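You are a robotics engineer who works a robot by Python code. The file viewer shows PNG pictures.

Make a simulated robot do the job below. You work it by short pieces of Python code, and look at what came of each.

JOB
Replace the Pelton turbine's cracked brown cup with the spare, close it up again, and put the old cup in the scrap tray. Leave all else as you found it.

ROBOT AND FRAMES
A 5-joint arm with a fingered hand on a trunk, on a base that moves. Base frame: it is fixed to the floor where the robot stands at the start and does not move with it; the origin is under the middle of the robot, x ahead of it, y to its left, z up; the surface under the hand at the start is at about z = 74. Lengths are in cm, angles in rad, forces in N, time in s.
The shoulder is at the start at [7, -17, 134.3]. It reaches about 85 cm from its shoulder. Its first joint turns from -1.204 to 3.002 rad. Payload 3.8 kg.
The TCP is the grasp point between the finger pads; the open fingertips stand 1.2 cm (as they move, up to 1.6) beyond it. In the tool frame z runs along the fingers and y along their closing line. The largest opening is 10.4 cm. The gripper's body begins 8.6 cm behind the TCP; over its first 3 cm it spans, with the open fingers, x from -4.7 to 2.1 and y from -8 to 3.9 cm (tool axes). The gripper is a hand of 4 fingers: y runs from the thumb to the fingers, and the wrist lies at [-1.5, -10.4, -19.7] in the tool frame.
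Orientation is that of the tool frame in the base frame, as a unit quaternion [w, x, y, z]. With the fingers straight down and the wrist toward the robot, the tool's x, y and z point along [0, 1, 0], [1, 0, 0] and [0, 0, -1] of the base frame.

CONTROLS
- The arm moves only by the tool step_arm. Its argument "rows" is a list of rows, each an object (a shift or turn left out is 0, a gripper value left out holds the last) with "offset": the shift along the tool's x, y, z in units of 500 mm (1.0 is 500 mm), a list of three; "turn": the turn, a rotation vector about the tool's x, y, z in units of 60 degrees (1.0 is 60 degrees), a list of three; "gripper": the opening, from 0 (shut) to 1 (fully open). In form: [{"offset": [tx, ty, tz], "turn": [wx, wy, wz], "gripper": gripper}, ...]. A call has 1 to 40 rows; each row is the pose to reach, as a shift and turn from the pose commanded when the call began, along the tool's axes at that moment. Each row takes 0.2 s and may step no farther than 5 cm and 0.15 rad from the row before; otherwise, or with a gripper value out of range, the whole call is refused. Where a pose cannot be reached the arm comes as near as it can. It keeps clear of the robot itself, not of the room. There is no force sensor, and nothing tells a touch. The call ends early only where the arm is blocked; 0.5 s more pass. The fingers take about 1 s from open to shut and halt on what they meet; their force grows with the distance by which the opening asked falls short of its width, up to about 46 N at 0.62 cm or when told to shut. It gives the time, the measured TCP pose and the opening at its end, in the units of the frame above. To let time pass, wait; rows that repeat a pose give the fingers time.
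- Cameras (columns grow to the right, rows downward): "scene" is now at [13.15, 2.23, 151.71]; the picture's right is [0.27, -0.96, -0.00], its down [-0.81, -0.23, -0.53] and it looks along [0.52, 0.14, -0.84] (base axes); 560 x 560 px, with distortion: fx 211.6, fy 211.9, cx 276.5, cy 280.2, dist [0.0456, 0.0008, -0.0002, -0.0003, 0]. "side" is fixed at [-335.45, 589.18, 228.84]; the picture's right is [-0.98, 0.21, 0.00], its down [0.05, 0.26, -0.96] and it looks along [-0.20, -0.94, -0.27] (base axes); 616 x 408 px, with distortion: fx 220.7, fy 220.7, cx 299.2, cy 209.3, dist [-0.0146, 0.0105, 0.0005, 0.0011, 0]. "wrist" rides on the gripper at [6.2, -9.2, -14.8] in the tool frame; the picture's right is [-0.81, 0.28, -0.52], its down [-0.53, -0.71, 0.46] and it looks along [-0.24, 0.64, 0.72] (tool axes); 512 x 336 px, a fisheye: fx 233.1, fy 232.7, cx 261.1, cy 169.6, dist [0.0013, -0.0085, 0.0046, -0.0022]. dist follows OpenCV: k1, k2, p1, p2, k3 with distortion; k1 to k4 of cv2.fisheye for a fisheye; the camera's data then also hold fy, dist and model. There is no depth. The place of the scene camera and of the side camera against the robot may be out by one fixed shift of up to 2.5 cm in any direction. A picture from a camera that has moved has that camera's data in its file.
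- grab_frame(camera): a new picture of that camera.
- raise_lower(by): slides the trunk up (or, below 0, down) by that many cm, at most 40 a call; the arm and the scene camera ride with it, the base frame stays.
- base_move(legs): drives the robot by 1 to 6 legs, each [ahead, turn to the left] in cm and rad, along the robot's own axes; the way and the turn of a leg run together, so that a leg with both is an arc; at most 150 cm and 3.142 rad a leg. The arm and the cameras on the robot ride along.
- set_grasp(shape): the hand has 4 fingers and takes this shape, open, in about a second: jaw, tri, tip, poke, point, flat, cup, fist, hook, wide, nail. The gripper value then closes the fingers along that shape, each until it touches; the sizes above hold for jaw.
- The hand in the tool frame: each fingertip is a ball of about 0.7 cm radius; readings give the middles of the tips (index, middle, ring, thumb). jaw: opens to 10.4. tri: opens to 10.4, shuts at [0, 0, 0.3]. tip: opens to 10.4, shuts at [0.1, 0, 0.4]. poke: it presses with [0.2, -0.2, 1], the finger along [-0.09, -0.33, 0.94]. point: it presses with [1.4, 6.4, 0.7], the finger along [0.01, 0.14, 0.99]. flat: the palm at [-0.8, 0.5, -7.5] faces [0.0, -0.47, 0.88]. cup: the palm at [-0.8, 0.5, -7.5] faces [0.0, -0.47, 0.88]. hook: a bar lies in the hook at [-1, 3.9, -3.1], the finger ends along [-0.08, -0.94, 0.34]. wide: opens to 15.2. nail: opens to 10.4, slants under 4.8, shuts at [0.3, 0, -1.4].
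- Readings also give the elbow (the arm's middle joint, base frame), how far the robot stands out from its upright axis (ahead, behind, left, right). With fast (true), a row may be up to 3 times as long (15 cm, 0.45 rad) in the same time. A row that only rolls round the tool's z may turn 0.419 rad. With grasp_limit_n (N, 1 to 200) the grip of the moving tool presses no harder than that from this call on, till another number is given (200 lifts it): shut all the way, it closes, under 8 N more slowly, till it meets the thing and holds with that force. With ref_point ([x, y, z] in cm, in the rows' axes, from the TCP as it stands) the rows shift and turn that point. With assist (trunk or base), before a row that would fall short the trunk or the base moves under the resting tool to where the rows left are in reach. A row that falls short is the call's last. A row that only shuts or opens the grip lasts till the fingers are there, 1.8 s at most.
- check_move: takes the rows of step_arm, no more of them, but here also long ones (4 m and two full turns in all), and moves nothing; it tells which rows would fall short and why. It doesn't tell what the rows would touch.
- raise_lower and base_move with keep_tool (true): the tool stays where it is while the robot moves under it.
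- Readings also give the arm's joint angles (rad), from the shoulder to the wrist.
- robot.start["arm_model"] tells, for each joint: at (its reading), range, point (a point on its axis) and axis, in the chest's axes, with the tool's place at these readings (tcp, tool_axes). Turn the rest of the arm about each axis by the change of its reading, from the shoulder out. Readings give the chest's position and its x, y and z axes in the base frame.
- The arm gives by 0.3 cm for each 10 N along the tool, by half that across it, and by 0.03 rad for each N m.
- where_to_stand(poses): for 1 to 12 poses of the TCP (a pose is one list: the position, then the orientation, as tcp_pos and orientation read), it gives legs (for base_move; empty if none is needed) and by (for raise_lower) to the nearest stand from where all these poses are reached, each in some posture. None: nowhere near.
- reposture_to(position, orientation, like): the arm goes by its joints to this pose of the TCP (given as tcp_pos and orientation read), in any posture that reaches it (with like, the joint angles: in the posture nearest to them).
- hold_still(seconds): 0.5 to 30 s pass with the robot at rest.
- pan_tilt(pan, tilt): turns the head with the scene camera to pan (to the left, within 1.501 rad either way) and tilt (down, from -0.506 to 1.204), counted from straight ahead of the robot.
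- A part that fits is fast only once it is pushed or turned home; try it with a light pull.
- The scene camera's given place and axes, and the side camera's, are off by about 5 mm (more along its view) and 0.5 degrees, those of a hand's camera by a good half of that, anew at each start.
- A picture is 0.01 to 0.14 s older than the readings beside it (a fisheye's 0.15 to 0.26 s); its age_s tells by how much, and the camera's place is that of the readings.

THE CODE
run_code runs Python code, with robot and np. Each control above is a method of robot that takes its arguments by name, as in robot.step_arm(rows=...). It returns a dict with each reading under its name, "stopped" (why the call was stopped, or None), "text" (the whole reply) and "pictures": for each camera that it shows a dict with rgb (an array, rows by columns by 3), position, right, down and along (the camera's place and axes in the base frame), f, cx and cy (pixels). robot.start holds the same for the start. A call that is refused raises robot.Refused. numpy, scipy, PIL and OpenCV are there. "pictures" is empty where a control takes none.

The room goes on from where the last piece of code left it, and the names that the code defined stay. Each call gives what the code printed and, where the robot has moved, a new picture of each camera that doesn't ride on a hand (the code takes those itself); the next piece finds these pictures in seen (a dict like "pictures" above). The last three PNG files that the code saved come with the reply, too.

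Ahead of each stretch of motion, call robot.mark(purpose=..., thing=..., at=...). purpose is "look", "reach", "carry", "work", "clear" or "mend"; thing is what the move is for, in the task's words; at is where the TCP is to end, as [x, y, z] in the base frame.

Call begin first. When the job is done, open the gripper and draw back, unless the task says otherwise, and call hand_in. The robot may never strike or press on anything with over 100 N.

Request:
begin()

```text
The code runs in /workdir/runs/start0.
clock: 0.0
tcp_pos: [40.18, -29.52, 99.43]
orientation: [0.001, 0.707, 0.707, 0.0]
gripper_width: 10.36
shape: jaw
fingertips: [[0.68, 5.73, 0.27], [-1.1, 5.83, 0.34], [-2.81, 5.89, -0.03], [0.02, -5.84, 0.23]]
joint angles: [-0.925, 2.143, 0.0, 2.323, 0.0, -0.752, 2.143]
elbow: [23.47, -45.61, 142.91]
trunk travel left (down, up): [-79.5, 14.5]
robot x, y, heading: [-0.01, -0.01, -0.001]
stands out: [47.8, 27.2, 30.9, 53.6]
chest position: [0.07, -0.09, 134.24]
chest axes: [[1.0, 0.0, 0.0], [0.0, 1.0, 0.0002], [0.0, -0.0002, 1.0]]
head pan, tilt: [0.272, 1.007]
at 0 s; pictures: scene, side
```

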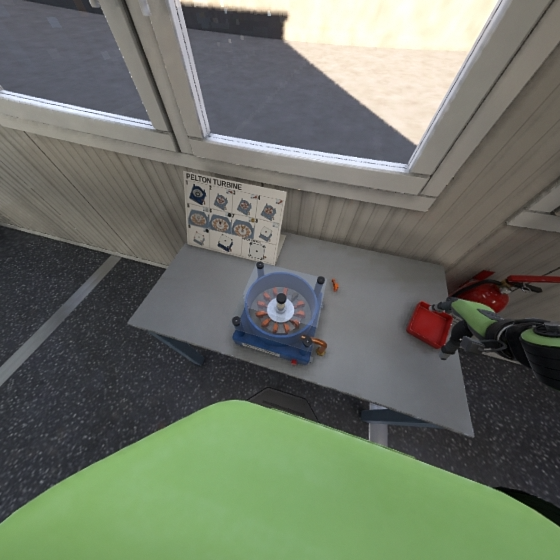

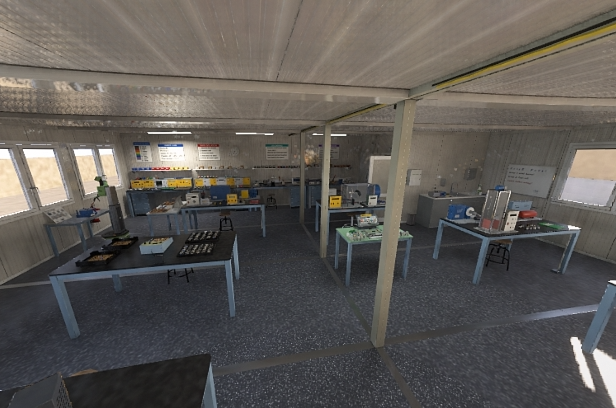

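```python
import cv2, json
from PIL import Image
s=robot.start
print({k:(v if k!='pictures' else None) for k,v in s.items()})
for k,p in s['pictures'].items():
    print(k,{a:b for a,b in p.items() if a!='rgb'})
def crop(p,x0,y0,x1,y1,sc,name):
    im=p['rgb'] if isinstance(p,dict) else p
    c=cv2.resize(np.ascontiguousarray(im[y0:y1,x0:x1]),None,fx=sc,fy=sc,interpolation=cv2.INTER_CUBIC)
    Image.fromarray(c).save(name)
p=s['pictures']['scene']
crop(p,175,160,295,275,8,'a.png')
crop(p,220,250,350,375,8,'b.png')
w=robot.grab_frame(camera='wrist')
print(w.keys())
pw=w['pictures']['wrist']
print({a:b for a,b in pw.items() if a!='rgb'})
crop(pw,0,0,512,336,2,'c.png')
```

```text
{'stopped': None, 'text': 'clock: 0.0\ntcp_pos: [40.18, -29.52, 99.43]\norientation: [0.001, 0.707, 0.707, 0.0]\ngripper_width: 10.36\nshape: jaw\nfingertips: [[0.68, 5.73, 0.27], [-1.1, 5.83, 0.34], [-2.81, 5.89, -0.03], [0.02, -5.84, 0.23]]\njoint angles: [-0.925, 2.143, 0.0, 2.323, 0.0, -0.752, 2.143]\nelbow: [23.47, -45.61, 142.91]\ntrunk travel left (down, up): [-79.5, 14.5]\nrobot x, y, heading: [-0.01, -0.01, -0.001]\nstands out: [47.8, 27.2, 30.9, 53.6]\nchest position: [0.07, -0.09, 134.24]\nchest axes: [[1.0, 0.0, 0.0], [0.0, 1.0, 0.0002], [0.0, -0.0002, 1.0]]\nhead pan, tilt: [0.272, 1.007]', 'clock': 0.0, 'tcp_pos': [40.18, -29.52, 99.43], 'orientation': [0.001, 0.707, 0.707, 0.0], 'gripper_width': 10.36, 'shape': 'jaw', 'fingertips': [[0.68, 5.73, 0.27], [-1.1, 5.83, 0.34], [-2.81, 5.89, -0.03], [0.02, -5.84, 0.23]], 'joint angles': [-0.925, 2.143, 0.0, 2.323, 0.0, -0.752, 2.143], 'elbow': [23.47, -45.61, 142.91], 'trunk travel left (down, up)': [-79.5, 14.5], 'robot x, y, heading': [-0.01, -0.01, -0.001], 'stands out': [47.8, 27.2, 30.9, 53.6], 'chest position': [0.07, -0.09, 134.24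], 'chest axes': [[1.0, 0.0, 0.0], [0.0, 1.0, 0.0002], [0.0, -0.0002, 1.0]], 'head pan, tilt': [0.272, 1.007], 'pictures': None, 'arm_model': {'at': [-0.92502, 2.14257, 0.0, 2.32234, 0.0, -0.75154, 2.14257], 'range': [[-1.15192, 2.96706], [-0.40143, 2.56563], [0.0, 0.0], [0.03491, 2.51327], [0.0, 0.0], [-2.00713, 2.00713], [-3.00197, 3.00197]], 'point': [[6.99, -10.01, 0.01], [6.99, -16.93, 0.01], [11.4, -25.49, 3.33], [23.45, -45.48, 8.71], [26.92, -42.09, 0.49], [29.71, -31.03, -15.05], [33.02, -31.03, -19.44]], 'axis': [[0.0, -1.0, 0.0002], [-0.6019, 0.0002, 0.7986], [0.0, 0.0, 0.0], [0.6716, 0.5412, 0.5061], [0.0, 0.0, 0.0], [0.6716, 0.5412, 0.5061], [0.6019, -0.0001, -0.7986]], 'slides': [False, False, False, False, False, False, False], 'tcp': [40.15, -29.53, -34.77], 'tool_axes': [[0.0, 1.0, -0.0002], [1.0, 0.0, 0.0001], [0.0001, -0.0002, -1.0]]}}
scene {'position': array([ 13.15,   2.23, 151.71]), 'right': array([ 2.687e-01, -9.632e-01, -2.000e-04]), 'down': array([-0.814 , -0.227 , -0.5348]), 'along': array([ 0.515 ,  0.1439, -0.845 ]), 'f': 211.6, 'cx': 276.5, 'cy': 280.2, 'fy': 211.9, 'dist': array([ 0.0456,  0.0008, -0.0002, -0.0003,  0.    ]), 'model': 'radial', 'age_s': 0.048}
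wrist {'position': array([ 31.1 , -23.38, 114.33]), 'right': array([ 0.2749, -0.8097,  0.5184]), 'down': array([-0.7125, -0.5336, -0.4558]), 'along': array([ 0.6457, -0.244 , -0.7236]), 'f': 233.1, 'cx': 261.1, 'cy': 169.6, 'fy': 232.7, 'dist': array([ 0.0013, -0.0085,  0.0046, -0.0022]), 'model': 'fisheye', 'age_s': 0.188}
side {'position': array([-335.45,  589.18,  228.84]), 'right': array([-0.9785,  0.2062,  0.    ]), 'down': array([ 0.0548,  0.26  , -0.9641]), 'along': array([-0.1988, -0.9433, -0.2657]), 'f': 220.7, 'cx': 299.2, 'cy': 209.3, 'fy': 220.7, 'dist': array([-0.0146,  0.0105,  0.0005,  0.0011,  0.    ]), 'model': 'radial', 'age_s': 0.045}
dict_keys(['stopped', 'text', 'taken', 'pictures'])
{'position': array([ 31.1 , -23.38, 114.33]), 'right': array([ 0.2749, -0.8097,  0.5184]), 'down': array([-0.7125, -0.5336, -0.4558]), 'along': array([ 0.6457, -0.244 , -0.7236]), 'f': 233.1, 'cx': 261.1, 'cy': 169.6, 'fy': 232.7, 'dist': array([ 0.0013, -0.0085,  0.0046, -0.0022]), 'model': 'fisheye', 'age_s': 0.188}
at 0 s; pictures: a.png, b.png, c.png
```

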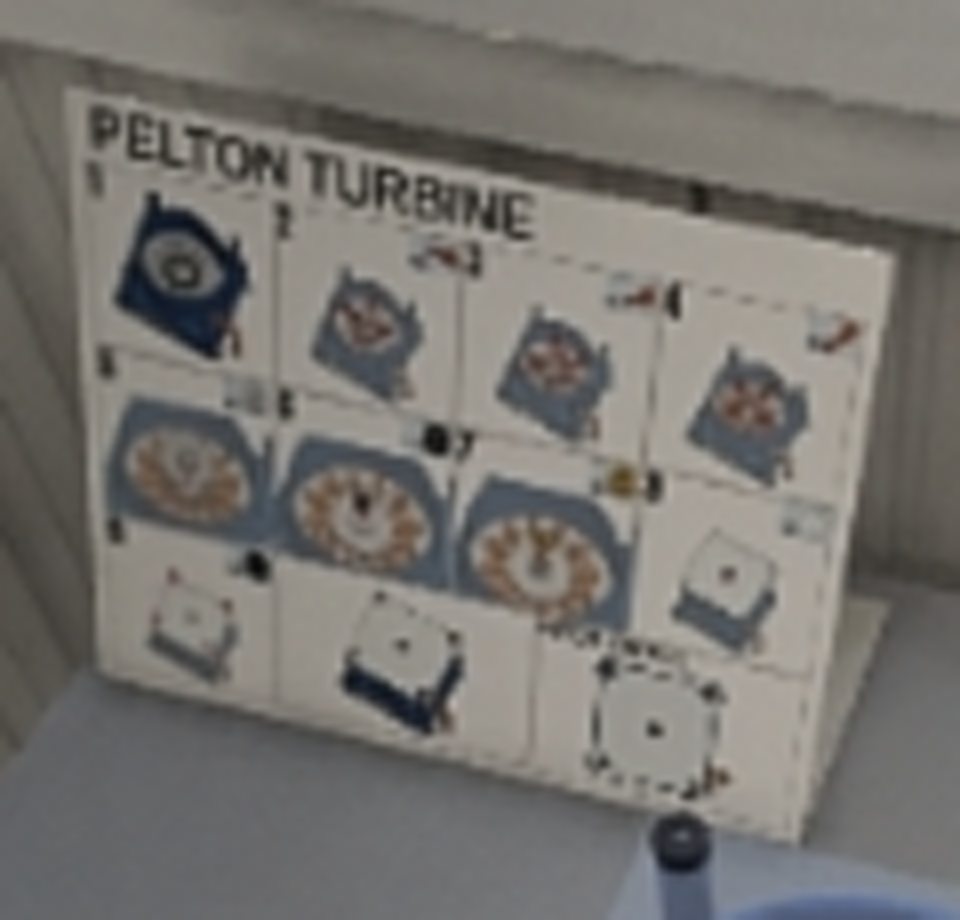

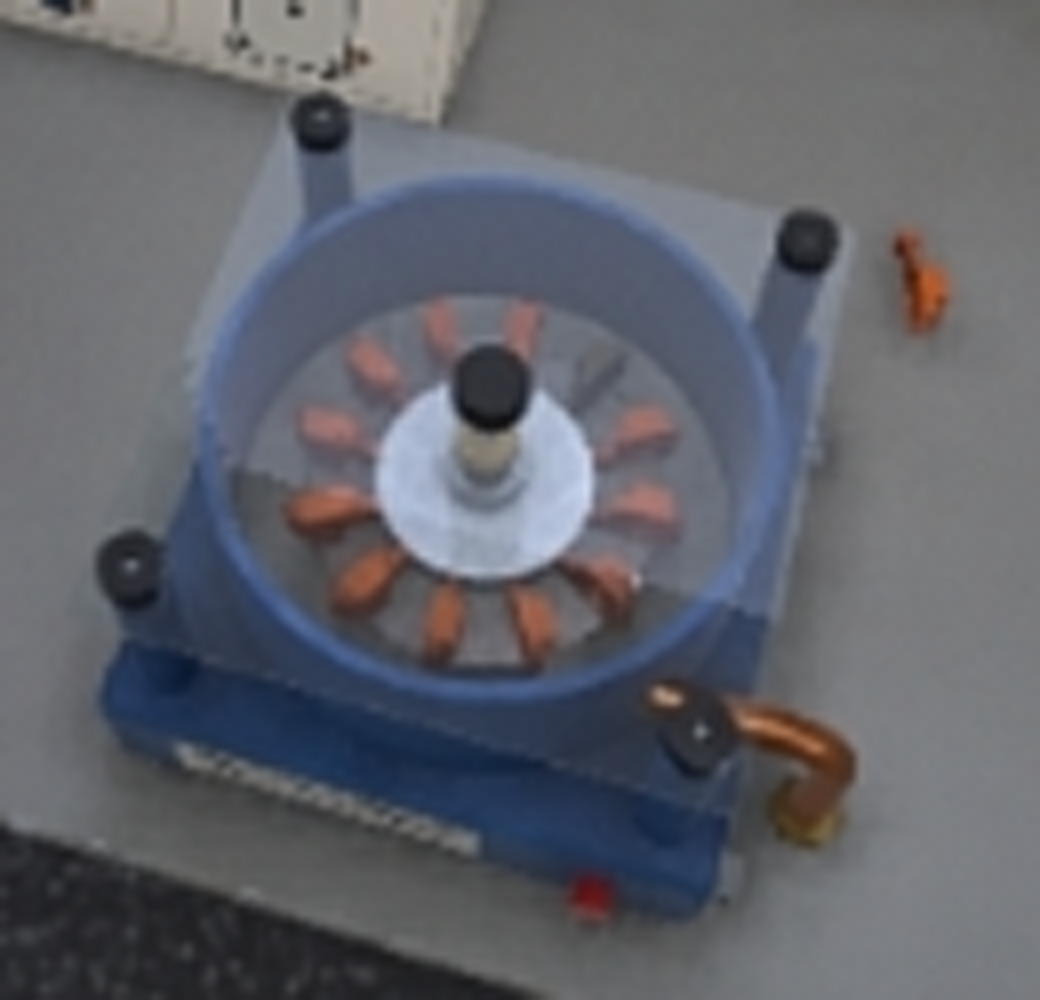

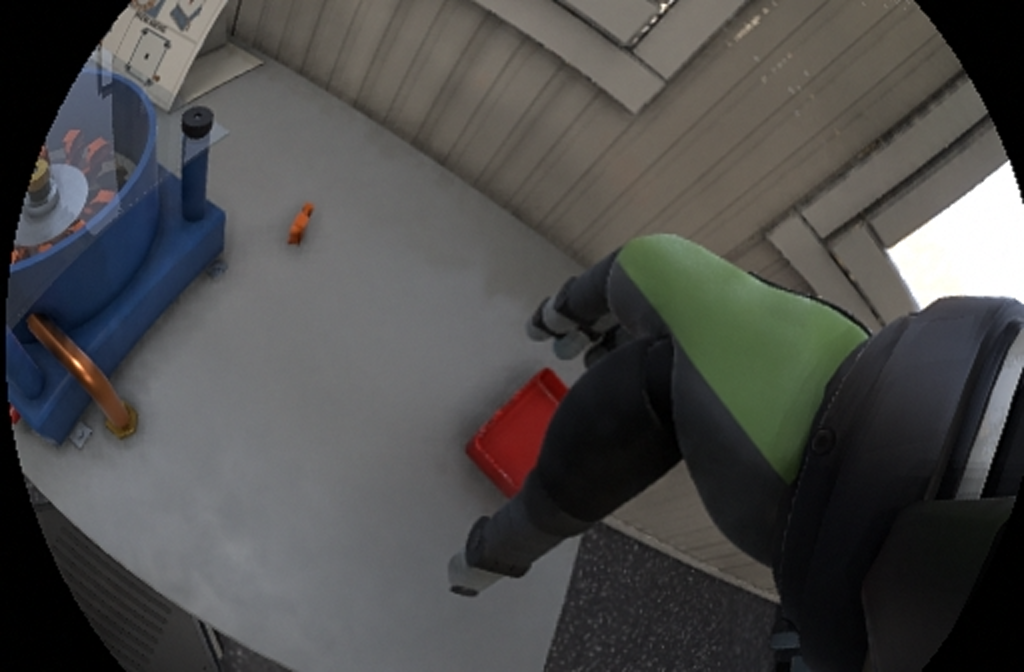

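```python
from scipy.spatial.transform import Rotation as Rot
from scipy.optimize import least_squares
np.set_printoptions(precision=3,suppress=True,linewidth=160)
def camR(p): 
    M=np.array([p['right'],p['down'],p['along']],float).T
    u,_,vt=np.linalg.svd(M); return u@vt
def proj(p,X):
    X=np.atleast_2d(np.array(X,float)); Y=(X-p['position'])@camR(p)
    d=p['dist']
    if p['model']=='fisheye':
        r=np.hypot(Y[:,0],Y[:,1]); th=np.arctan2(r,Y[:,2])
        td=th*(1+d[0]*th**2+d[1]*th**4+d[2]*th**6+d[3]*th**8)
        k=td/np.maximum(r,1e-9); x=Y[:,0]*k; y=Y[:,1]*k
    else:
        a=Y[:,0]/Y[:,2]; b=Y[:,1]/Y[:,2]; r2=a*a+b*b
        k=1+d[0]*r2+d[1]*r2**2+d[4]*r2**3
        x=a*k+2*d[2]*a*b+d[3]*(r2+2*a*a); y=b*k+d[2]*(r2+2*b*b)+2*d[3]*a*b
    return np.stack([p['f']*x+p['cx'],p['fy']*y+p['cy']],1)
def ray(p,uv):
    uv=np.atleast_2d(np.array(uv,float)); d=p['dist']
    x=(uv[:,0]-p['cx'])/p['f']; y=(uv[:,1]-p['cy'])/p['fy']
    if p['model']=='fisheye':
        td=np.hypot(x,y); th=td.copy()
        for _ in range(20): th=td/(1+d[0]*th**2+d[1]*th**4+d[2]*th**6+d[3]*th**8)
        k=np.sin(th)/np.maximum(td,1e-9); Y=np.stack([x*k,y*k,np.cos(th)],1)
    else:
        a=x.copy();b=y.copy()
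        for _ in range(30):
            r2=a*a+b*b;k=1+d[0]*r2+d[1]*r2**2+d[4]*r2**3
            a,b=(x-(2*d[2]*a*b+d[3]*(r2+2*a*a)))/k,(y-(d[2]*(r2+2*b*b)+2*d[3]*a*b))/k
        Y=np.stack([a,b,np.ones_like(a)],1);Y/=np.linalg.norm(Y,axis=1)[:,None]
    return Y@camR(p).T
def onz(p,uv,z):
    r=ray(p,uv); t=(z-p['position'][2])/r[:,2]
    return p['position']+r*t[:,None]
def tri(obs):
    A=np.zeros((3,3));b=np.zeros(3)
    for p,uv in obs:
        r=ray(p,uv)[0];M=np.eye(3)-np.outer(r,r);A+=M;b+=M@p['position']
    X=np.linalg.solve(A,b)
    return X,[ (proj(p,X)[0]-uv).round(1) for p,uv in obs]
S0=s['pictures']['scene'];W0=pw
def sc(u,v): return (220+(u+.5)/8-.5,250+(v+.5)/8-.5)
def wc(u,v): return ((u+.5)/2-.5,(v+.5)/2-.5)
print('nut FR',tri([(S0,sc(807,236)),(W0,wc(197,116))]))
print('spare',tri([(S0,sc(922,285)),(W0,wc(300,224))]))
print('pipe foot',tri([(S0,sc(805,818)),(W0,wc(121,422))]))
print('table corners',onz(S0,[(128,323),(473,436),(443,265),(290,234)],74))
print('tray',onz(S0,[(421,302),(407,330),(440,348),(452,318)],76))
for z in (86,88,90):
    print(z,onz(S0,[sc(320,118),sc(807,236),sc(130,566),sc(700,735),sc(491,382)],z))
```

```text
nut FR (array([53.457, -1.5  , 91.307]), [array([-1. ,  2.1]), array([ 3.8, -3.7])])
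spare (array([62.704, -8.714, 75.853]), [array([-0.8,  1.6]), array([ 2.4, -2.4])])
pipe foot (array([35.127, -7.495, 75.353]), [array([0.1, 0.5]), array([ 0.2, -0.9])])
table corners [[ 27.064  64.308  74.   ]
 [ 24.966 -52.681  74.   ]
 [ 87.963 -53.421  74.   ]
 [ 88.776  16.298  74.   ]]
tray [[ 64.748 -41.863  76.   ]
 [ 51.446 -36.204  76.   ]
 [ 47.863 -46.393  76.   ]
 [ 60.81  -51.916  76.   ]]
86 [[58.418 21.654 86.   ]
 [58.02  -2.027 86.   ]
 [34.683 22.073 86.   ]
 [34.167 -1.714 86.   ]
 [46.808 10.025 86.   ]]
88 [[57.041 21.063 88.   ]
 [56.654 -1.897 88.   ]
 [34.027 21.469 88.   ]
 [33.528 -1.593 88.   ]
 [45.784  9.787 88.   ]]
90 [[55.663 20.471 90.   ]
 [55.288 -1.768 90.   ]
 [33.372 20.865 90.   ]
 [32.888 -1.473 90.   ]
 [44.759  9.55  90.   ]]
at 0 s; pictures: none, as the robot has not moved
```

```python
AM=s['arm_model']; JI=[0,1,3,5,6]
q0=np.array(AM['at'])[JI]; QR=np.array(AM['range'])[JI]
PT=np.array(AM['point'])[JI]; AX=np.array(AM['axis'])[JI]; AX=AX/np.linalg.norm(AX,axis=1)[:,None]
T0=np.array(AM['tcp']); R0=np.array(AM['tool_axes']).T
def fk(q,full=False):
    R=np.eye(3);t=np.zeros(3);pts=[]
    for i in range(5):
        pts.append(R@PT[i]+t)
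        Ri=Rot.from_rotvec(AX[i]*(q[i]-q0[i])).as_matrix()
        t=R@(PT[i]-Ri@PT[i])+t; R=R@Ri
    if full: return R@T0+t,R@R0,np.array(pts)
    return R@T0+t,R@R0
def Rz(a): return Rot.from_rotvec([0,0,a]).as_matrix()
RD=np.array([[0,1,0],[1,0,0],[0,0,-1.]]).T
def Rdown(yaw): return Rz(yaw)@RD
def q2R(q): return Rot.from_quat([q[1],q[2],q[3],q[0]]).as_matrix()
def R2q(R):
    q=Rot.from_matrix(R).as_quat(); return [float(q[3]),float(q[0]),float(q[1]),float(q[2])]
def ik6(P,R,base=(0,0,0),qi=None,hi=134.24):
    # 5 joints + trunk height
    Rb=Rz(base[2]); Pl=Rb.T@(np.array(P,float)-[base[0],base[1],0]); Rl=Rb.T@R
    def f(x):
        p,r=fk(x[:5]); p=p+[0.07,-0.09,x[5]]
        return np.r_[p-Pl,30*Rot.from_matrix(r@Rl.T).as_rotvec()]
    x0=np.r_[q0 if qi is None else qi,hi]
    lo=np.r_[QR[:,0],54.8];up=np.r_[QR[:,1],148.7]
    r=least_squares(f,np.clip(x0,lo+1e-4,up-1e-4),bounds=(lo,up))
    return r.x,np.linalg.norm(r.fun)
for P in [(40,-29.5,99.4),(45,10,92),(33,21,92),(56,21,92),(56,-2,92),(33,-2,92),(62,-8,76),(45,-20,76),(55,-44,80)]:
    print(P)
    for yaw in (-0.8,-0.4,0,0.4,0.8,1.2,1.6):
        x,e=ik6(P,Rdown(yaw)); print('   ',yaw,x,round(e,2))
```

```text
(40, -29.5, 99.4)
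    -0.8 [ -1.152   2.247   2.383  -1.18    2.92  136.632] 7.63
    -0.4 [ -1.152   2.405   2.326  -1.049   2.748 137.235] 1.67
    0 [ -0.925   2.138   2.331  -0.76    2.138 134.157] 0.0
    0.4 [ -0.859   1.981   2.205  -0.375   1.668 134.88 ] 0.0
    0.8 [ -0.859   2.013   2.06    0.009   1.377 134.834] 0.0
    1.2 [ -0.869   2.128   1.929   0.364   1.146 133.279] 0.0
    1.6 [ -0.895   2.277   1.812   0.671   0.912 131.238] 0.0
(45, 10, 92)
    -0.8 [ -0.705   2.566   2.513  -0.666   3.002 116.9  ] 34.41
    -0.4 [ -0.428   2.566   2.513  -0.392   3.002 109.096] 29.9
    0 [ -0.146   2.566   2.513  -0.143   2.816 101.605] 27.09
    0.4 [ 0.004  2.566  2.513  0.023  2.577 98.507] 25.51
    0.8 [-0.001  2.439  2.513  0.128  2.202 99.514] 25.43
    1.2 [ -0.087   2.295   2.513   0.222   1.773 102.346] 25.97
    1.6 [ -0.174   2.257   2.513   0.326   1.38  104.974] 27.21
(33, 21, 92)
    -0.8 [ -0.788   2.53    2.513  -0.502   3.002 120.195] 43.51
    -0.4 [ -0.29    2.566   2.513  -0.092   3.002 106.137] 39.57
    0 [ 0.29   2.566  2.513  0.311  3.002 91.712] 36.05
    0.4 [ 0.407  2.566  2.513  0.418  2.816 90.166] 34.23
    0.8 [ 0.328  2.418  2.513  0.45   2.443 92.277] 33.73
    1.2 [ 0.15   2.261  2.513  0.484  1.991 96.567] 33.66
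    1.6 [ -0.077   2.192   2.513   0.526   1.503 102.07 ] 34.07
(56, 21, 92)
    -0.8 [ -0.473   2.566   2.513  -0.547   3.002 109.492] 45.5
    -0.4 [ -0.279   2.566   2.513  -0.354   3.002 104.075] 41.62
    0 [-0.111  2.566  2.513 -0.196  2.854 99.843] 39.74
    0.4 [-0.018  2.566  2.513 -0.078  2.598 98.288] 39.18
    0.8 [-0.022  2.357  2.513  0.036  2.162 99.324] 39.51
    1.2 [ -0.073   2.21    2.513   0.145   1.745 101.384] 40.2
    1.6 [ -0.134   2.17    2.513   0.255   1.368 103.47 ] 41.47
(56, -2, 92)
    -0.8 [ -0.722   2.566   2.393  -0.734   3.002 115.997] 27.87
    -0.4 [ -0.542   2.566   2.379  -0.508   2.973 110.689] 23.11
    0 [ -0.356   2.566   2.354  -0.28    2.708 105.257] 20.46
    0.4 [ -0.222   2.566   2.311  -0.043   2.451 101.422] 19.43
    0.8 [ -0.169   2.566   2.265   0.166   2.159 100.155] 20.3
    1.2 [ -0.202   2.427   2.263   0.307   1.727 102.555] 22.1
    1.6 [ -0.277   2.415   2.211   0.489   1.329 104.911] 24.0
(33, -2, 92)
    -0.8 [ -1.086   2.477   2.513  -0.927   3.002 127.432] 24.44
    -0.4 [ -0.922   2.566   2.513  -0.742   2.952 123.489] 20.51
    0 [ -0.536   2.566   2.513  -0.345   2.674 113.581] 17.95
    0.4 [ 0.226  2.566  2.513  0.291  2.649 94.006] 13.78
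    0.8 [ 0.234  2.566  2.513  0.394  2.355 95.005] 11.66
    1.2 [  0.03    2.424   2.513   0.415   1.892 100.147] 11.65
    1.6 [ -0.194   2.369   2.513   0.444   1.413 105.762] 12.35
(62, -8, 76)
    -0.8 [ -0.756   2.566   2.186  -0.591   3.002 100.11 ] 25.85
    -0.4 [-0.6    2.566  2.173 -0.387  2.953 94.845] 21.06
    0 [-0.434  2.566  2.151 -0.175  2.679 89.283] 18.55
    0.4 [-0.318  2.566  2.111  0.05   2.409 85.424] 17.92
    0.8 [-0.272  2.566  2.067  0.256  2.107 84.134] 19.24
    1.2 [-0.298  2.566  2.015  0.454  1.744 85.214] 21.55
    1.6 [-0.384  2.566  1.948  0.653  1.32  87.843] 23.59
(45, -20, 76)
    -0.8 [ -1.077   2.427   2.415  -1.1     3.002 110.415] 13.39
    -0.4 [ -1.006   2.566   2.385  -0.953   2.903 108.841] 7.3
    0 [ -0.792   2.566   2.402  -0.71    2.58  103.685] 3.26
    0.4 [-0.568  2.566  2.343 -0.314  2.291 97.733] 0.4
    0.8 [-0.331  2.532  2.181  0.244  2.024 89.173] 0.0
    1.2 [-0.32   2.461  2.064  0.576  1.668 87.882] 2.26
    1.6 [-0.413  2.468  1.98   0.796  1.287 89.912] 4.51
(55, -44, 80)
    -0.8 [ -1.152   2.31    1.656  -0.46    2.973 117.723] 7.79
    -0.4 [ -1.152   2.38    1.585  -0.312   2.723 117.342] 1.36
    0 [ -0.925   2.257   1.574  -0.003   2.258 110.663] 0.0
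    0.4 [ -0.782   2.214   1.442   0.426   1.91  104.103] 0.0
    0.8 [-0.605  2.341  1.1    1.115  1.764 86.684] 0.04
    1.2 [-0.66   2.35   1.075  1.287  1.411 88.69 ] 3.18
    1.6 [-0.789  2.417  0.958  1.512  1.043 90.253] 4.87
at 0 s; pictures: none, as the robot has not moved
```

```python
def ikall(P,R):
    best=None
    for qi in (q0,[-0.5,1.2,1.5,0,0.5],[0.3,2.0,1.5,0.5,2.0]):
        x,e=ik6(P,R,qi=np.array(qi),hi=P[2]+30)
        if best is None or e<best[1]: best=(x,e)
        if e<0.02: break
    return best
yaws=np.arange(-0.6,3.3,0.3)
print('yaw',yaws)
for y in (-15,-22,-30,-38,-46,-54):
    for x in (20,30,40,50,60,70):
        row=[]
        for yaw in yaws:
            q,e=ikall((x,y,80),Rdown(yaw))
            row.append('%4.0f'%(q[5]-80) if e<0.05 else '   .')
        print((x,y),''.join(row))
crop(s['pictures']['side'],30,160,150,290,8,'a.png')
```

```text
yaw [-0.6 -0.3  0.   0.3  0.6  0.9  1.2  1.5  1.8  2.1  2.4  2.7  3. ]
(20, -15)    .   .  50   .   .   .  -4  -1   .   .   .   .   .
(30, -15)    .   .   .   .   .   .   2   9   .   .   .   .   .
(40, -15)    .   .   .   .   .   .   .   .   .   .   .   .   .
(50, -15)    .   .   .   .   .   .   .   .   .   .   .   .   .
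(60, -15)    .   .   .   .   .   .   .   .   .   .   .   .   .
(70, -15)    .   .   .   .   .   .   .   .   .   .   .   .   .
(20, -22)    .   .  51   .  42   . -15 -12  -8  -6   .   .   .
(30, -22)    .   .   .   .   .  37  37  36  36  35   .   .   .
(40, -22)    .  36   .  28  29  28  26  21   .   .   .   .   .
(50, -22)    .   .   .   .   .   .   .   .   .   .   .   .   .
(60, -22)    .   .   .   .   .   .   .   .   .   .   .   .   .
(70, -22)    .   .   .   .   .   .   .   .   .   .   .   .   .
(20, -30)    .   .  55  50  49   . -24 -20 -17   .   .   .   .
(30, -30)   40  54  40  42  43  43  43  42 -14 -14   .   .   .
(40, -30)   41  69  35  36  36  35  34  33  32  33   .   .   .
(50, -30)   34   .  32  28  25  20   .   .   .   .   .   .   .
(60, -30)    .  64   .   .   .   .   .   .   .   .   .   .   .
(70, -30)    .  52   .   .   .   .   .   .   .   .   .   .   .
(20, -38)    .   .  57  54  52   .   .   .   .   .   .   .   .
(30, -38)   41  46  47  47  47  46  45   .   .   .   .   .   .
(40, -38)   58  40  40  40  40  38  37  36  35   .   .   .   .
(50, -38)   57  39  34  31  29  25  18   .   .   .   .   .   .
(60, -38)   50   .  27  17   .   .   .   .   .   .   .   .   .
(70, -38)    .   .   .   .   .   .   .   .   .   .   .   .   .
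(20, -46)    .  62  57  54  52   .   .   .   .   .   .   .   .
(30, -46)   47  49  50  49  47  46  44   .   .   .   .   .   .
(40, -46)    .  42  42  41  40  38  36  34   .   .   .   .   .
(50, -46)    .  38  35  32  29  24  14   .   .   .   .   .   .
(60, -46)    .   .  25  15   .   .   .   .   .   .   .   .   .
(70, -46)   41   .   .   .   .   .   .   .   .   .   .   .   .
(20, -54)   63  58  55  53  50   .   .   .   .   .   .   .   .
(30, -54)   49  50  49  47  45  43   .   .   .   .   .   .   .
(40, -54)   44  42  42  40  37  34  31  28   .   .   .   .   .
(50, -54)    .  36  33  29  23   .   .   .   .   .   .   .   .
(60, -54)    .  29  20   .   .   .   .   .   .   .   .   .   .
(70, -54)   22   .   .   .   .   .   .   .   .   .   .   .   .
at 0 s; pictures: a.png
```

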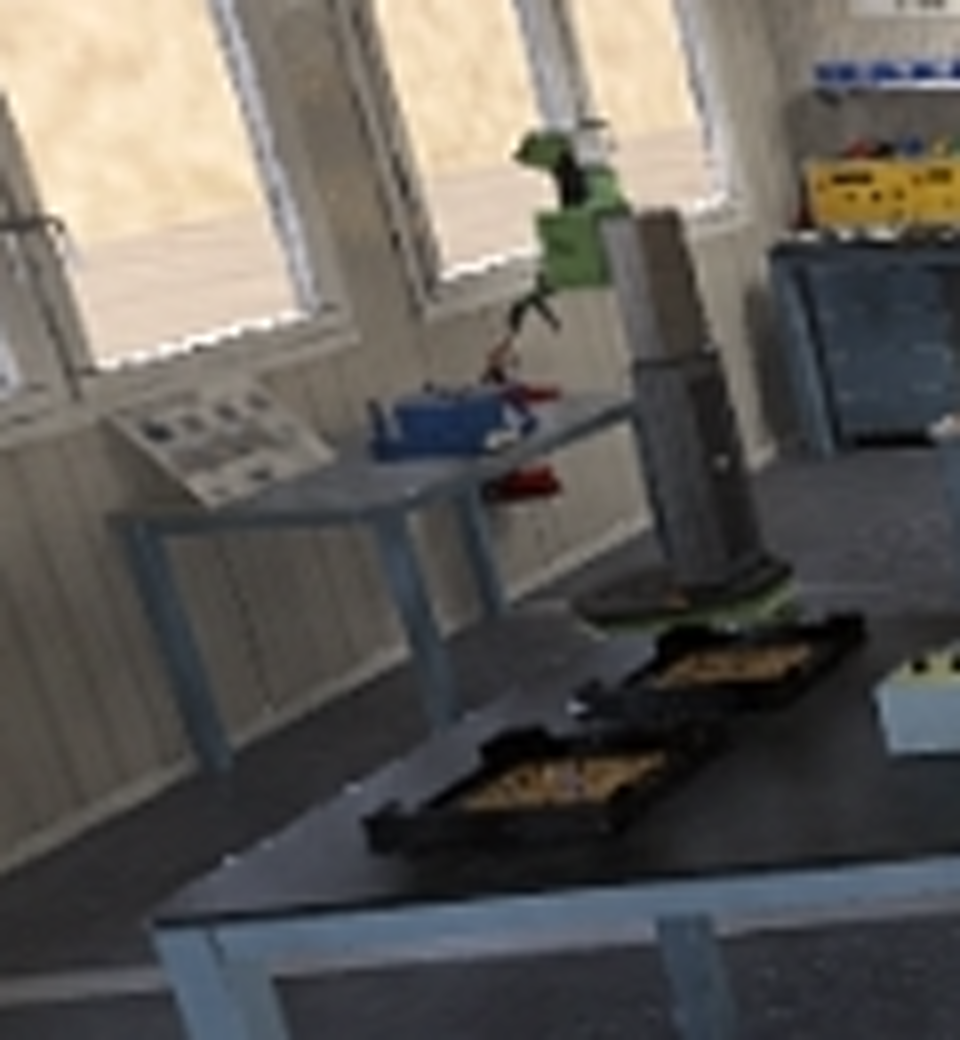

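```python
def show(r):
    print(r['text'])
for rows in ([{'turn':[0,0,-0.1*i]} for i in range(1,26)],[{'turn':[0,0,0.1*i]} for i in range(1,12)],[{'offset':[0,0,0.02*i]} for i in range(1,21)],[{'offset':[0,0,-0.02*i]} for i in range(1,21)],[{'offset':[0.02*i,0,0]} for i in range(1,21)],[{'offset':[-0.02*i,0,0]} for i in range(1,21)],[{'offset':[0,0.02*i,0]} for i in range(1,21)]):
    r=robot.check_move(rows=rows); print(r); print()
```

```text
{'stopped': None, 'text': "would fall short: row 3, 4, 5, 6, 7, 8, 11, 12, 13, 14, 15, 16, 17, 18, 19, 20, 21, 22, 23, 24, 25 (row 3: the arm can't take that pose from this posture; short by 0.2 cm and 0.052 rad; no clear posture reaches the last pose from here; with assist the robot looks for a place from which the rows are in reach)\nfingertips at the last pose, as now bent (base frame): [[34.8, -27.2, 99.2], [35.6, -25.7, 99.1], [36.4, -24.2, 99.5], [45.3, -32.5, 99.3]]", 'would fall short': "row 3, 4, 5, 6, 7, 8, 11, 12, 13, 14, 15, 16, 17, 18, 19, 20, 21, 22, 23, 24, 25 (row 3: the arm can't take that pose from this posture; short by 0.2 cm and 0.052 rad; no clear posture reaches the last pose from here; with assist the robot looks for a place from which the rows are in reach)", 'fingertips at the last pose, as now bent (base frame)': [[34.8, -27.2, 99.2], [35.6, -25.7, 99.1], [36.4, -24.2, 99.5], [45.3, -32.5, 99.3]], 'pictures': {}}

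{'stopped': None, 'text': "would fall short: row 2, 3, 4, 5, 6, 7, 8, 9, 10, 11 (row 2: the arm can't take that pose from this posture; short by 0.2 cm and 0.105 rad; no clear posture reaches the last pose from here; with assist the robot looks for a place from which the rows are in reach)\nfingertips at the last pose, as now bent (base frame): [[43.1, -34.6, 99.2], [41.6, -35.4, 99.1], [40.0, -36.1, 99.5], [37.8, -24.2, 99.3]]", 'would fall short': "row 2, 3, 4, 5, 6, 7, 8, 9, 10, 11 (row 2: the arm can't take that pose from this posture; short by 0.2 cm and 0.105 rad; no clear posture reaches the last pose from here; with assist the robot looks for a place from which the rows are in reach)", 'fingertips at the last pose, as now bent (base frame)': [[43.1, -34.6, 99.2], [41.6, -35.4, 99.1], [40.0, -36.1, 99.5], [37.8, -24.2, 99.3]], 'pictures': {}}

{'stopped': None, 'text': "would fall short: row 1, 2, 3, 4, 5, 6, 7, 8, 9, 10, 11, 12, 13, 14, 15, 16, 17, 18, 19, 20 (row 1: the arm can't take that pose from this posture; short by 0.9 cm and 0.0 rad; the last pose is in reach with the trunk moved by -20.0 cm; with assist the robot looks for a place from which the rows are in reach)\nfingertips at the last pose, as now bent (base frame): [[46.0, -29.0, 79.2], [46.1, -30.7, 79.1], [46.1, -32.4, 79.5], [34.3, -29.6, 79.3]]", 'would fall short': "row 1, 2, 3, 4, 5, 6, 7, 8, 9, 10, 11, 12, 13, 14, 15, 16, 17, 18, 19, 20 (row 1: the arm can't take that pose from this posture; short by 0.9 cm and 0.0 rad; the last pose is in reach with the trunk moved by -20.0 cm; with assist the robot looks for a place from which the rows are in reach)", 'fingertips at the last pose, as now bent (base frame)': [[46.0, -29.0, 79.2], [46.1, -30.7, 79.1], [46.1, -32.4, 79.5], [34.3, -29.6, 79.3]],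 'pictures': {}}

{'stopped': None, 'text': "would fall short: row 1, 2, 3, 4, 5, 6, 7, 8, 9, 10, 11, 12, 13, 14, 15, 16, 17, 18, 19, 20 (row 1: the arm can't take that pose from this posture; short by 0.9 cm and 0.0 rad; no clear posture reaches the last pose from here; with assist the robot looks for a place from which the rows are in reach)\nfingertips at the last pose, as now bent (base frame): [[46.0, -29.0, 119.2], [46.1, -30.7, 119.1], [46.1, -32.4, 119.5], [34.3, -29.6, 119.3]]", 'would fall short': "row 1, 2, 3, 4, 5, 6, 7, 8, 9, 10, 11, 12, 13, 14, 15, 16, 17, 18, 19, 20 (row 1: the arm can't take that pose from this posture; short by 0.9 cm and 0.0 rad; no clear posture reaches the last pose from here; with assist the robot looks for a place from which the rows are in reach)", 'fingertips at the last pose, as now bent (base frame)': [[46.0, -29.0, 119.2], [46.1, -30.7, 119.1], [46.1, -32.4, 119.5], [34.3, -29.6, 119.3]], 'pictures': {}}

{'stopped': None, 'text': "would fall short: row 1, 2, 3, 4, 5, 6, 7, 8, 9, 10, 11, 12, 13, 14, 15, 16, 17, 18, 19, 20 (row 1: the arm can't take that pose from this posture; short by 0.7 cm and 0.0 rad; no clear posture reaches the last pose from here; with assist the robot looks for a place from which the rows are in reach)\nfingertips at the last pose, as now bent (base frame): [[46.0, -9.0, 99.2], [46.1, -10.7, 99.1], [46.1, -12.4, 99.5], [34.3, -9.6, 99.3]]", 'would fall short': "row 1, 2, 3, 4, 5, 6, 7, 8, 9, 10, 11, 12, 13, 14, 15, 16, 17, 18, 19, 20 (row 1: the arm can't take that pose from this posture; short by 0.7 cm and 0.0 rad; no clear posture reaches the last pose from here; with assist the robot looks for a place from which the rows are in reach)", 'fingertips at the last pose, as now bent (base frame)': [[46.0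, -9.0, 99.2], [46.1, -10.7, 99.1], [46.1, -12.4, 99.5], [34.3, -9.6, 99.3]], 'pictures': {}}

{'stopped': None, 'text': "would fall short: row 1, 2, 3, 4, 5, 6, 7, 8, 9, 10, 11, 12, 13, 14, 15, 16, 17, 18, 19, 20 (row 1: the arm can't take that pose from this posture; short by 0.7 cm and 0.0 rad; no clear posture reaches the last pose from here; with assist the robot looks for a place from which the rows are in reach)\nfingertips at the last pose, as now bent (base frame): [[46.0, -49.0, 99.2], [46.1, -50.7, 99.1], [46.1, -52.4, 99.5], [34.3, -49.6, 99.3]]", 'would fall short': "row 1, 2, 3, 4, 5, 6, 7, 8, 9, 10, 11, 12, 13, 14, 15, 16, 17, 18, 19, 20 (row 1: the arm can't take that pose from this posture; short by 0.7 cm and 0.0 rad; no clear posture reaches the last pose from here; with assist the robot looks for a place from which the rows are in reach)", 'fingertips at the last pose, as now bent (base frame)': [[46.0, -49.0, 99.2], [46.1, -50.7, 99.1], [46.1, -52.4, 99.5], [34.3, -49.6, 99.3]], 'pictures': {}}

{'stopped': None, 'text': "would fall short: row 2, 3, 4, 5, 6, 7, 8, 9, 10, 11, 12, 13, 14, 15, 16, 17, 18, 19, 20 (row 2: the arm can't take that pose from this posture; short by 0.9 cm and 0.0 rad; no clear posture reaches the last pose from here; it does with the base 20.0 cm ahead and 0.0 to the left; with assist the robot looks for a place from which the rows are in reach)\nfingertips at the last pose, as now bent (base frame): [[66.0, -29.0, 99.2], [66.1, -30.7, 99.1], [66.1, -32.4, 99.5], [54.3, -29.6, 99.3]]", 'would fall short': "row 2, 3, 4, 5, 6, 7, 8, 9, 10, 11, 12, 13, 14, 15, 16, 17, 18, 19, 20 (row 2: the arm can't take that pose from this posture; short by 0.9 cm and 0.0 rad; no clear posture reaches the last pose from here; it does with the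 base 20.0 cm ahead and 0.0 to the left; with assist the robot looks for a place from which the rows are in reach)", 'fingertips at the last pose, as now bent (base frame)': [[66.0, -29.0, 99.2], [66.1, -30.7, 99.1], [66.1, -32.4, 99.5], [54.3, -29.6, 99.3]], 'pictures': {}}
at 0 s; pictures: scene, side
```

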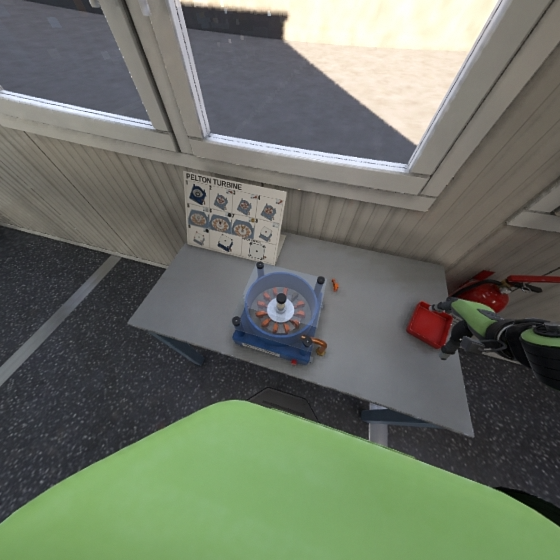

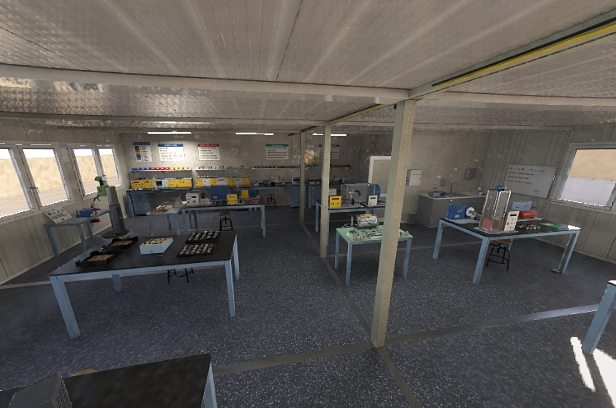

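```python
def rv(a,t):
    K=np.array([[0,-a[2],a[1]],[a[2],0,-a[0]],[-a[1],a[0],0]]); return np.eye(3)+np.sin(t)*K+(1-np.cos(t))*K@K
def fkj(q):
    R=np.eye(3);t=np.zeros(3);ps=[];ax=[]
    for i in range(5):
        ps.append(R@PT[i]+t); ax.append(R@AX[i])
        Ri=rv(AX[i],q[i]-q0[i]); t=R@(PT[i]-Ri@PT[i])+t; R=R@Ri
    p=R@T0+t; ps=np.array(ps); ax=np.array(ax)
    J=np.vstack([np.cross(ax,p-ps).T,ax.T])
    return p,R@R0,J
def logR(M):
    v=np.array([M[2,1]-M[1,2],M[0,2]-M[2,0],M[1,0]-M[0,1]])/2; s_=np.linalg.norm(v); c=(np.trace(M)-1)/2
    return v*(np.arctan2(s_,c)/s_ if s_>1e-9 else 1)
def ik5(P,R,q,W=(10,10,10,1,1,30),n=30,lim=True):
    q=np.array(q,float);W=np.array(W,float)
    for _ in range(n):
        p,r,J=fkj(q); e=np.r_[P-p,logR(R@r.T)]
        dq=np.linalg.lstsq(J*W[:,None],e*W,rcond=None)[0]
        m=np.abs(dq).max()
        if m>0.3: dq*=0.3/m
        q+=dq
        if m<1e-5:break
    p,r,J=fkj(q); e=np.r_[P-p,logR(R@r.T)]
    ok=np.all(q>QR[:,0]+0.01) and np.all(q<QR[:,1]-0.01) and np.linalg.norm(e[:3])<0.05
    return q,e,ok
def ikh(xy,R,q,h=38):
    # exact with free height (chest frame)
    q=np.array(q,float)
    for _ in range(40):
        p,r,J=fkj(q); e=np.r_[xy[0]-p[0],xy[1]-p[1],logR(R@r.T)]
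        dq=np.linalg.lstsq(J[[0,1,3,4,5]],e,rcond=None)[0]; m=np.abs(dq).max()
        if m>0.2: dq*=0.2/m
        q+=dq
        if m<1e-6:break
    p,r,J=fkj(q)
    ok=m<1e-4 and np.all(q>QR[:,0]+0.01) and np.all(q<QR[:,1]-0.01)
    n=np.linalg.svd(J.T)[2][-1]
    return q,-p[2],ok,abs(n[2])/np.hypot(n[3],n[4])
YS=np.arange(-0.5,2.81,0.1)
res={}
for x in range(24,52,2):
    for y in range(-44,-19,2):
        H=np.full(len(YS),np.nan);Sx=H.copy()
        i0=11
        qq,h,ok,sn=ikh((x,y),Rdown(YS[i0]),[-0.86,2.0,2.13,-0.2,1.5])
        for rng in (range(i0,len(YS)),range(i0,-1,-1)):
            q=qq.copy()
            for i in rng:
                q,h,ok,sn=ikh((x,y),Rdown(YS[i]),q)
                if ok: H[i]=h;Sx[i]=sn
        res[(x,y)]=(H,Sx)
def bestspan(H,Sx,tol):
    best=(0,0,0,0)
    if np.all(np.isnan(H)): return best
    for h in np.arange(np.nanmin(H),np.nanmax(H)+.1,0.1):
        good=np.abs(H-h)*Sx<tol; run=0
        for i,g in enumerate(good):
            run=run+1 if g else 0
            if run-1>best[0]*10+1e-6: best=((run-1)/10,YS[i-run+1],YS[i],h)
    return best
for tol in (0.015,0.03):
    print('tol',tol,list(range(24,52,2)))
    for y in range(-44,-19,2):
        print(y,' '.join('%3.1f'%bestspan(*res[(x,y)],tol)[0] for x in range(24,52,2)))
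for k in [(34,-28),(36,-30),(38,-32),(32,-26)]:
    print(k,bestspan(*res[k],0.03));print(res[k][0].round(1));print(res[k][1].round(3))
```

```text
tol 0.015 [24, 26, 28, 30, 32, 34, 36, 38, 40, 42, 44, 46, 48, 50]
-44 0.1 0.3 0.5 0.4 0.4 0.3 0.2 0.3 0.4 0.4 0.5 0.6 0.6 0.0
-42 0.1 0.2 0.6 0.5 0.3 0.3 0.2 0.3 0.3 0.4 0.5 0.5 0.5 0.1
-40 0.1 0.3 0.6 0.5 0.3 0.2 0.3 0.3 0.4 0.5 0.5 0.5 0.5 0.1
-38 0.1 0.2 0.7 0.5 0.3 0.2 0.2 0.4 0.5 0.6 0.5 0.5 0.5 0.1
-36 0.1 0.2 0.7 0.5 0.3 0.3 0.3 0.4 0.5 0.5 0.5 0.5 0.1 0.0
-34 0.1 0.2 0.8 0.4 0.2 0.3 0.4 0.5 0.4 0.5 0.5 0.4 0.1 0.0
-32 0.1 0.5 0.7 0.3 0.2 0.4 0.5 0.4 0.5 0.6 0.4 0.5 0.1 0.0
-30 0.2 1.0 0.5 0.1 0.3 0.5 0.5 0.5 0.4 0.6 0.5 0.1 0.0 0.0
-28 0.6 0.5 0.3 0.3 0.5 0.5 0.5 0.5 0.5 0.5 0.2 0.1 0.1 0.0
-26 1.0 0.3 0.2 0.4 0.4 0.5 0.4 0.4 0.4 0.4 0.1 0.0 0.0 0.0
-24 0.3 0.3 0.3 0.5 0.4 0.5 0.3 0.3 0.4 0.2 0.1 0.0 0.0 0.0
-22 0.4 0.3 0.4 0.4 0.2 0.2 0.1 0.1 0.5 0.1 0.0 0.0 0.0 0.0
-20 0.4 0.3 0.3 0.2 0.1 0.1 0.1 0.2 0.2 0.0 0.0 0.0 0.0 0.0
tol 0.03 [24, 26, 28, 30, 32, 34, 36, 38, 40, 42, 44, 46, 48, 50]
-44 0.3 0.6 0.7 0.8 0.6 0.4 0.3 0.4 0.7 0.6 0.6 0.7 0.8 0.1
-42 0.4 0.5 0.8 0.7 0.6 0.4 0.3 0.4 0.6 0.6 0.6 0.7 0.8 0.2
-40 0.2 0.6 0.7 0.8 0.5 0.4 0.4 0.5 0.6 0.6 0.7 0.8 0.8 0.2
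-38 0.3 0.5 0.8 0.8 0.5 0.4 0.4 0.6 0.7 0.7 0.8 0.8 0.9 0.2
-36 0.3 0.7 0.8 0.8 0.5 0.4 0.5 0.6 0.6 0.7 0.8 0.7 0.3 0.1
-34 0.3 0.8 0.9 0.7 0.5 0.5 0.6 0.6 0.7 0.8 0.7 0.7 0.3 0.1
-32 0.3 0.9 1.2 0.6 0.4 0.5 0.6 0.7 0.8 0.7 0.7 0.7 0.2 0.1
-30 0.5 1.1 0.7 0.5 0.5 0.6 0.7 0.7 0.7 0.8 0.6 0.2 0.2 0.1
-28 1.0 1.1 0.6 0.4 0.6 0.8 0.7 0.8 0.7 0.7 0.3 0.2 0.2 0.1
-26 1.1 0.7 0.4 0.5 0.7 0.7 0.7 0.5 0.7 0.6 0.2 0.1 0.1 0.1
-24 0.6 0.5 0.5 0.7 0.7 0.6 0.5 0.4 0.8 0.4 0.2 0.1 0.1 0.0
-22 0.6 0.6 0.6 0.5 0.4 0.3 0.3 0.2 0.6 0.3 0.1 0.0 0.0 0.0
-20 0.5 0.5 0.4 0.4 0.3 0.3 0.3 0.2 0.3 0.1 0.0 0.0 0.0 0.0
(34, -28) (0.8, np.float64(1.2999999999999996), np.float64(2.0999999999999996), np.float64(38.2210751951468))
[ nan  nan  nan  nan  nan 35.3 36.2 37.  37.8 38.3 38.8 39.1 39.2 39.3 39.2 39.1 39.  38.7 38.5 38.3 38.  37.8 37.7 37.7 37.8 38.1 38.6  nan  nan  nan  nan
  nan  nan  nan]
[  nan   nan   nan   nan   nan 0.046 0.054 0.063 0.075 0.093 0.121 0.172 0.288 0.713 0.643 0.282 0.178 0.13  0.103 0.086 0.074 0.065 0.058 0.054 0.05  0.047
 0.045   nan   nan   nan   nan   nan   nan   nan]
(36, -30) (0.7, np.float64(1.2999999999999996), np.float64(1.9999999999999996), np.float64(37.52723474809531))
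[ nan  nan 36.5 35.8 35.9 36.4 37.1 37.7 38.2 38.6 38.9 39.1 39.1 39.1 38.9 38.7 38.5 38.2 37.9 37.6 37.3 37.1 37.  37.  37.2 37.6  nan  nan  nan  nan  nan
  nan  nan  nan]
[  nan   nan 0.023 0.033 0.043 0.053 0.065 0.08  0.101 0.134 0.199 0.379 3.137 0.507 0.237 0.155 0.116 0.093 0.077 0.066 0.059 0.053 0.048 0.045 0.042 0.04
   nan   nan   nan   nan   nan   nan   nan   nan]
(38, -32) (0.7, np.float64(1.2999999999999996), np.float64(1.9999999999999996), np.float64(36.42814890445618))
[ nan  nan 37.6 36.9 36.9 37.1 37.6 38.  38.4 38.6 38.8 38.8 38.7 38.5 38.3 38.  37.6 37.2 36.9 36.5 36.2 35.9 35.8 35.9 36.1 36.6  nan  nan  nan  nan  nan
  nan  nan  nan]
[  nan   nan 0.025 0.035 0.046 0.059 0.075 0.099 0.135 0.204 0.388 0.827 0.362 0.201 0.138 0.105 0.084 0.07  0.061 0.053 0.048 0.043 0.04  0.037 0.035 0.034
   nan   nan   nan   nan   nan   nan   nan   nan]
(32, -26) (0.7, np.float64(1.3999999999999995), np.float64(2.0999999999999996), np.float64(38.38736445673517))
[ nan  nan  nan  nan  nan  nan  nan  nan 36.9 37.7 38.3 38.7 39.  39.1 39.2 39.2 39.1 39.  38.8 38.6 38.4 38.2 38.1 38.  38.1 38.3 38.6  nan  nan  nan  nan
  nan  nan  nan]
[  nan   nan   nan   nan   nan   nan   nan   nan 0.056 0.067 0.083 0.106 0.146 0.22  0.397 0.592 0.337 0.208 0.149 0.116 0.096 0.082 0.073 0.065 0.06  0.056
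 0.053   nan   nan   nan   nan   nan   nan   nan]
at 0 s; pictures: none, as the robot has not moved
```

```python
SD=s['pictures']['side']
def sd(u,v): return (30+(u+.5)/8-.5,160+(v+.5)/8-.5)
d=np.array([0.494,-0.869,0]);e=np.array([0.869,0.494,0])
for name,uv in [('col L',(642,450)),('col R',(742,450)),('col L top',(604,225)),('col R top',(682,215)),('col L bot',(672,570)),('col R bot',(765,560)),('chest front top',(535,215)),('chest front bot',(543,285)),('chest back bot',(610,285)),('base L',(572,605)),('base R',(800,590)),('head',(517,155))]:
    r=ray(SD,sd(*uv))[0]; t=-(SD['position']@d)/(r@d); X=SD['position']+t*r
    print(name,round(X@e,1),round(X[2],1))
print(onz(S0,[(268,388),(250,400),(307,400),(316,420)],20),onz(S0,[(268,388),(250,400),(307,400),(316,420)],25))
print(onz(S0,[(215,402),(240,400),(330,425),(420,460),(100,460)],138))
print(robot.where_to_stand(poses=[[56,21,97]+R2q(Rdown(1.2))]))
print(robot.where_to_stand(poses=[[45,10,97]+R2q(Rdown(1.2))]))
print(robot.where_to_stand(poses=[[62,-8,75]+R2q(Rdown(1.2))]))
```

```text
col L 6.8 74.2
col R -16.2 69.5
col L top 3.4 142.0
col R top -14.5 143.0
col L bot 6.5 35.8
col R bot -15.8 33.5
chest front top 17.5 146.5
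chest front bot 19.5 126.4
chest back bot 5.2 124.5
base L 30.4 30.8
base R -22.8 21.6
head 18.1 163.7
[[ 24.377  10.257  20.   ]
 [ 16.419  17.925  20.   ]
 [ 24.642 -11.538  20.   ]
 [ 17.34  -17.593  20.   ]] [[ 23.951   9.952  25.   ]
 [ 16.295  17.329  25.   ]
 [ 24.206 -11.015  25.   ]
 [ 17.181 -16.841  25.   ]]
[[ 12.897   5.703 138.   ]
 [ 13.344   4.402 138.   ]
 [ 13.58   -0.575 138.   ]
 [ 13.476  -4.88  138.   ]
 [  9.393   9.985 138.   ]]
{'stopped': None, 'text': 'legs: [[0.0, -1.571], [-22.5, 0.0], [0.0, 2.094]]\nby: -10.0', 'legs': [[0.0, -1.571], [-22.5, 0.0], [0.0, 2.094]], 'by': -10.0, 'pictures': {}}
{'stopped': None, 'text': 'legs: [[0.0, 1.107], [16.77, 0.0], [0.0, -0.583]]\nby: 0.0', 'legs': [[0.0, 1.107], [16.77, 0.0], [0.0, -0.583]], 'by': 0.0, 'pictures': {}}
{'stopped': None, 'text': 'legs: None\nby: None', 'legs': None, 'by': None, 'pictures': {}}
at 0 s; pictures: scene, side
```

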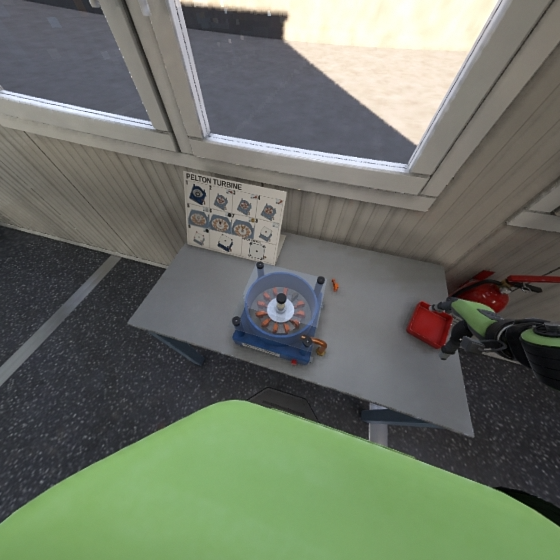

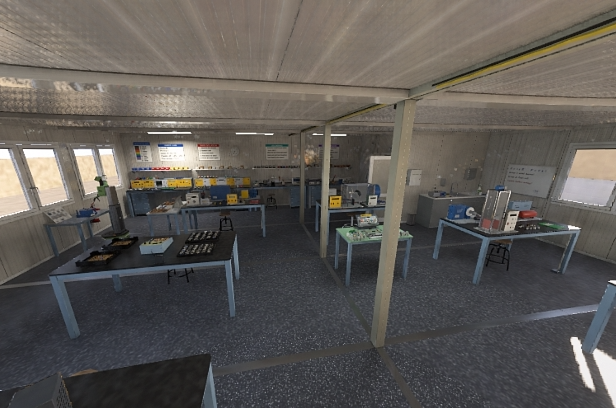

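```python
def Rt(yaw,a=0,b=0): return Rz(yaw)@RD@rv([1,0,0],a)@rv([0,1,0],b)
def Hcurve(x,y,a,b,YS=YS,i0=13):
    H=np.full(len(YS),np.nan);Sx=H.copy();Q=np.full((len(YS),5),np.nan)
    qq,h,ok,sn=ikh((x,y),Rt(YS[i0],a,b),[-0.86,2.0,2.13,-0.0,1.4])
    for rng in (range(i0,len(YS)),range(i0,-1,-1)):
        q=qq.copy()
        for i in rng:
            q,h,ok,sn=ikh((x,y),Rt(YS[i],a,b),q)
            if ok: H[i]=h;Sx[i]=sn;Q[i]=q
    return H,Sx,Q
def span2(H,Sx,dz,tl):
    best=(0,0,0,0)
    if np.all(np.isnan(H)): return best
    for h in np.arange(np.nanmin(H),np.nanmax(H)+.05,0.05):
        good=np.abs(H-h)<dz+np.minimum(tl/Sx,0.5); run=0
        for i,g in enumerate(good):
            run=run+1 if g else 0
            if run-1>best[0]*10+1e-6: best=((run-1)/10,round(YS[i-run+1],1),round(YS[i],1),round(h,2))
    return best
import time,itertools
t0=time.time();out=[]
for a,b in itertools.product((-0.12,0,0.12),(-0.3,-0.15,0,0.15,0.3)):
    bb=[]
    for x in range(26,48,3):
        for y in range(-40,-21,3):
            H,Sx,Q=Hcurve(x,y,a,b); bb.append((span2(H,Sx,0.15,0.015),x,y))
    bb.sort(key=lambda t:-t[0][0]); print(a,b,[(tuple(float(v) for v in t[0]),t[1],t[2]) for t in bb[:3]],round(time.time()-t0))
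    if time.time()-t0>100: break
```

```text
-0.12 -0.3 [((0.7, 1.0, 1.7, 40.2), 26, -22), ((0.7, 0.4, 1.1, 43.24), 32, -31), ((0.6, 0.8, 1.4, 42.77), 26, -25)] 11
-0.12 -0.15 [((0.8, 0.1, 0.9, 42.98), 32, -31), ((0.7, 0.5, 1.2, 42.61), 26, -25), ((0.7, 0.8, 1.5, 39.96), 26, -22)] 23
-0.12 0 [((0.8, -0.1, 0.7, 43.08), 32, -31), ((0.7, 0.5, 1.2, 39.96), 26, -22), ((0.7, 0.3, 1.0, 40.74), 29, -25)] 34
-0.12 0.15 [((0.7, 0.1, 0.8, 40.27), 26, -22), ((0.7, -0.0, 0.7, 41.11), 29, -25), ((0.7, -0.2, 0.5, 41.3), 32, -28)] 44
-0.12 0.3 [((0.7, -0.2, 0.5, 38.98), 29, -22), ((0.7, -0.3, 0.4, 39.38), 32, -25), ((0.6, -0.5, 0.1, 29.39), 47, -31)] 56
0 -0.3 [((1.1, 1.4, 2.5, 38.14), 29, -22), ((1.1, 1.3, 2.4, 38.68), 32, -25), ((1.0, 0.4, 1.4, 44.14), 26, -28)] 70
0 -0.15 [((1.2, 1.2, 2.4, 37.67), 29, -22), ((1.0, 0.2, 1.2, 45.84), 26, -31), ((1.0, 1.0, 2.0, 40.32), 29, -25)] 81
0 0 [((1.0, 0.2, 1.2, 43.91), 26, -28), ((0.9, -0.2, 0.7, 37.27), 41, -34), ((0.8, -0.0, 0.8, 46.06), 26, -31)] 91
0 0.15 [((0.9, -0.5, 0.4, 37.38), 41, -34), ((0.9, -0.4, 0.5, 35.75), 41, -31), ((0.8, 0.1, 0.9, 41.98), 26, -25)] 100
0 0.3 [((0.7, -0.0, 0.7, 39.9), 26, -22), ((0.6, -0.3, 0.3, 43.11), 29, -28), ((0.6, -0.1, 0.5, 40.7), 29, -25)] 111
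at 0 s; pictures: none, as the robot has not moved
```

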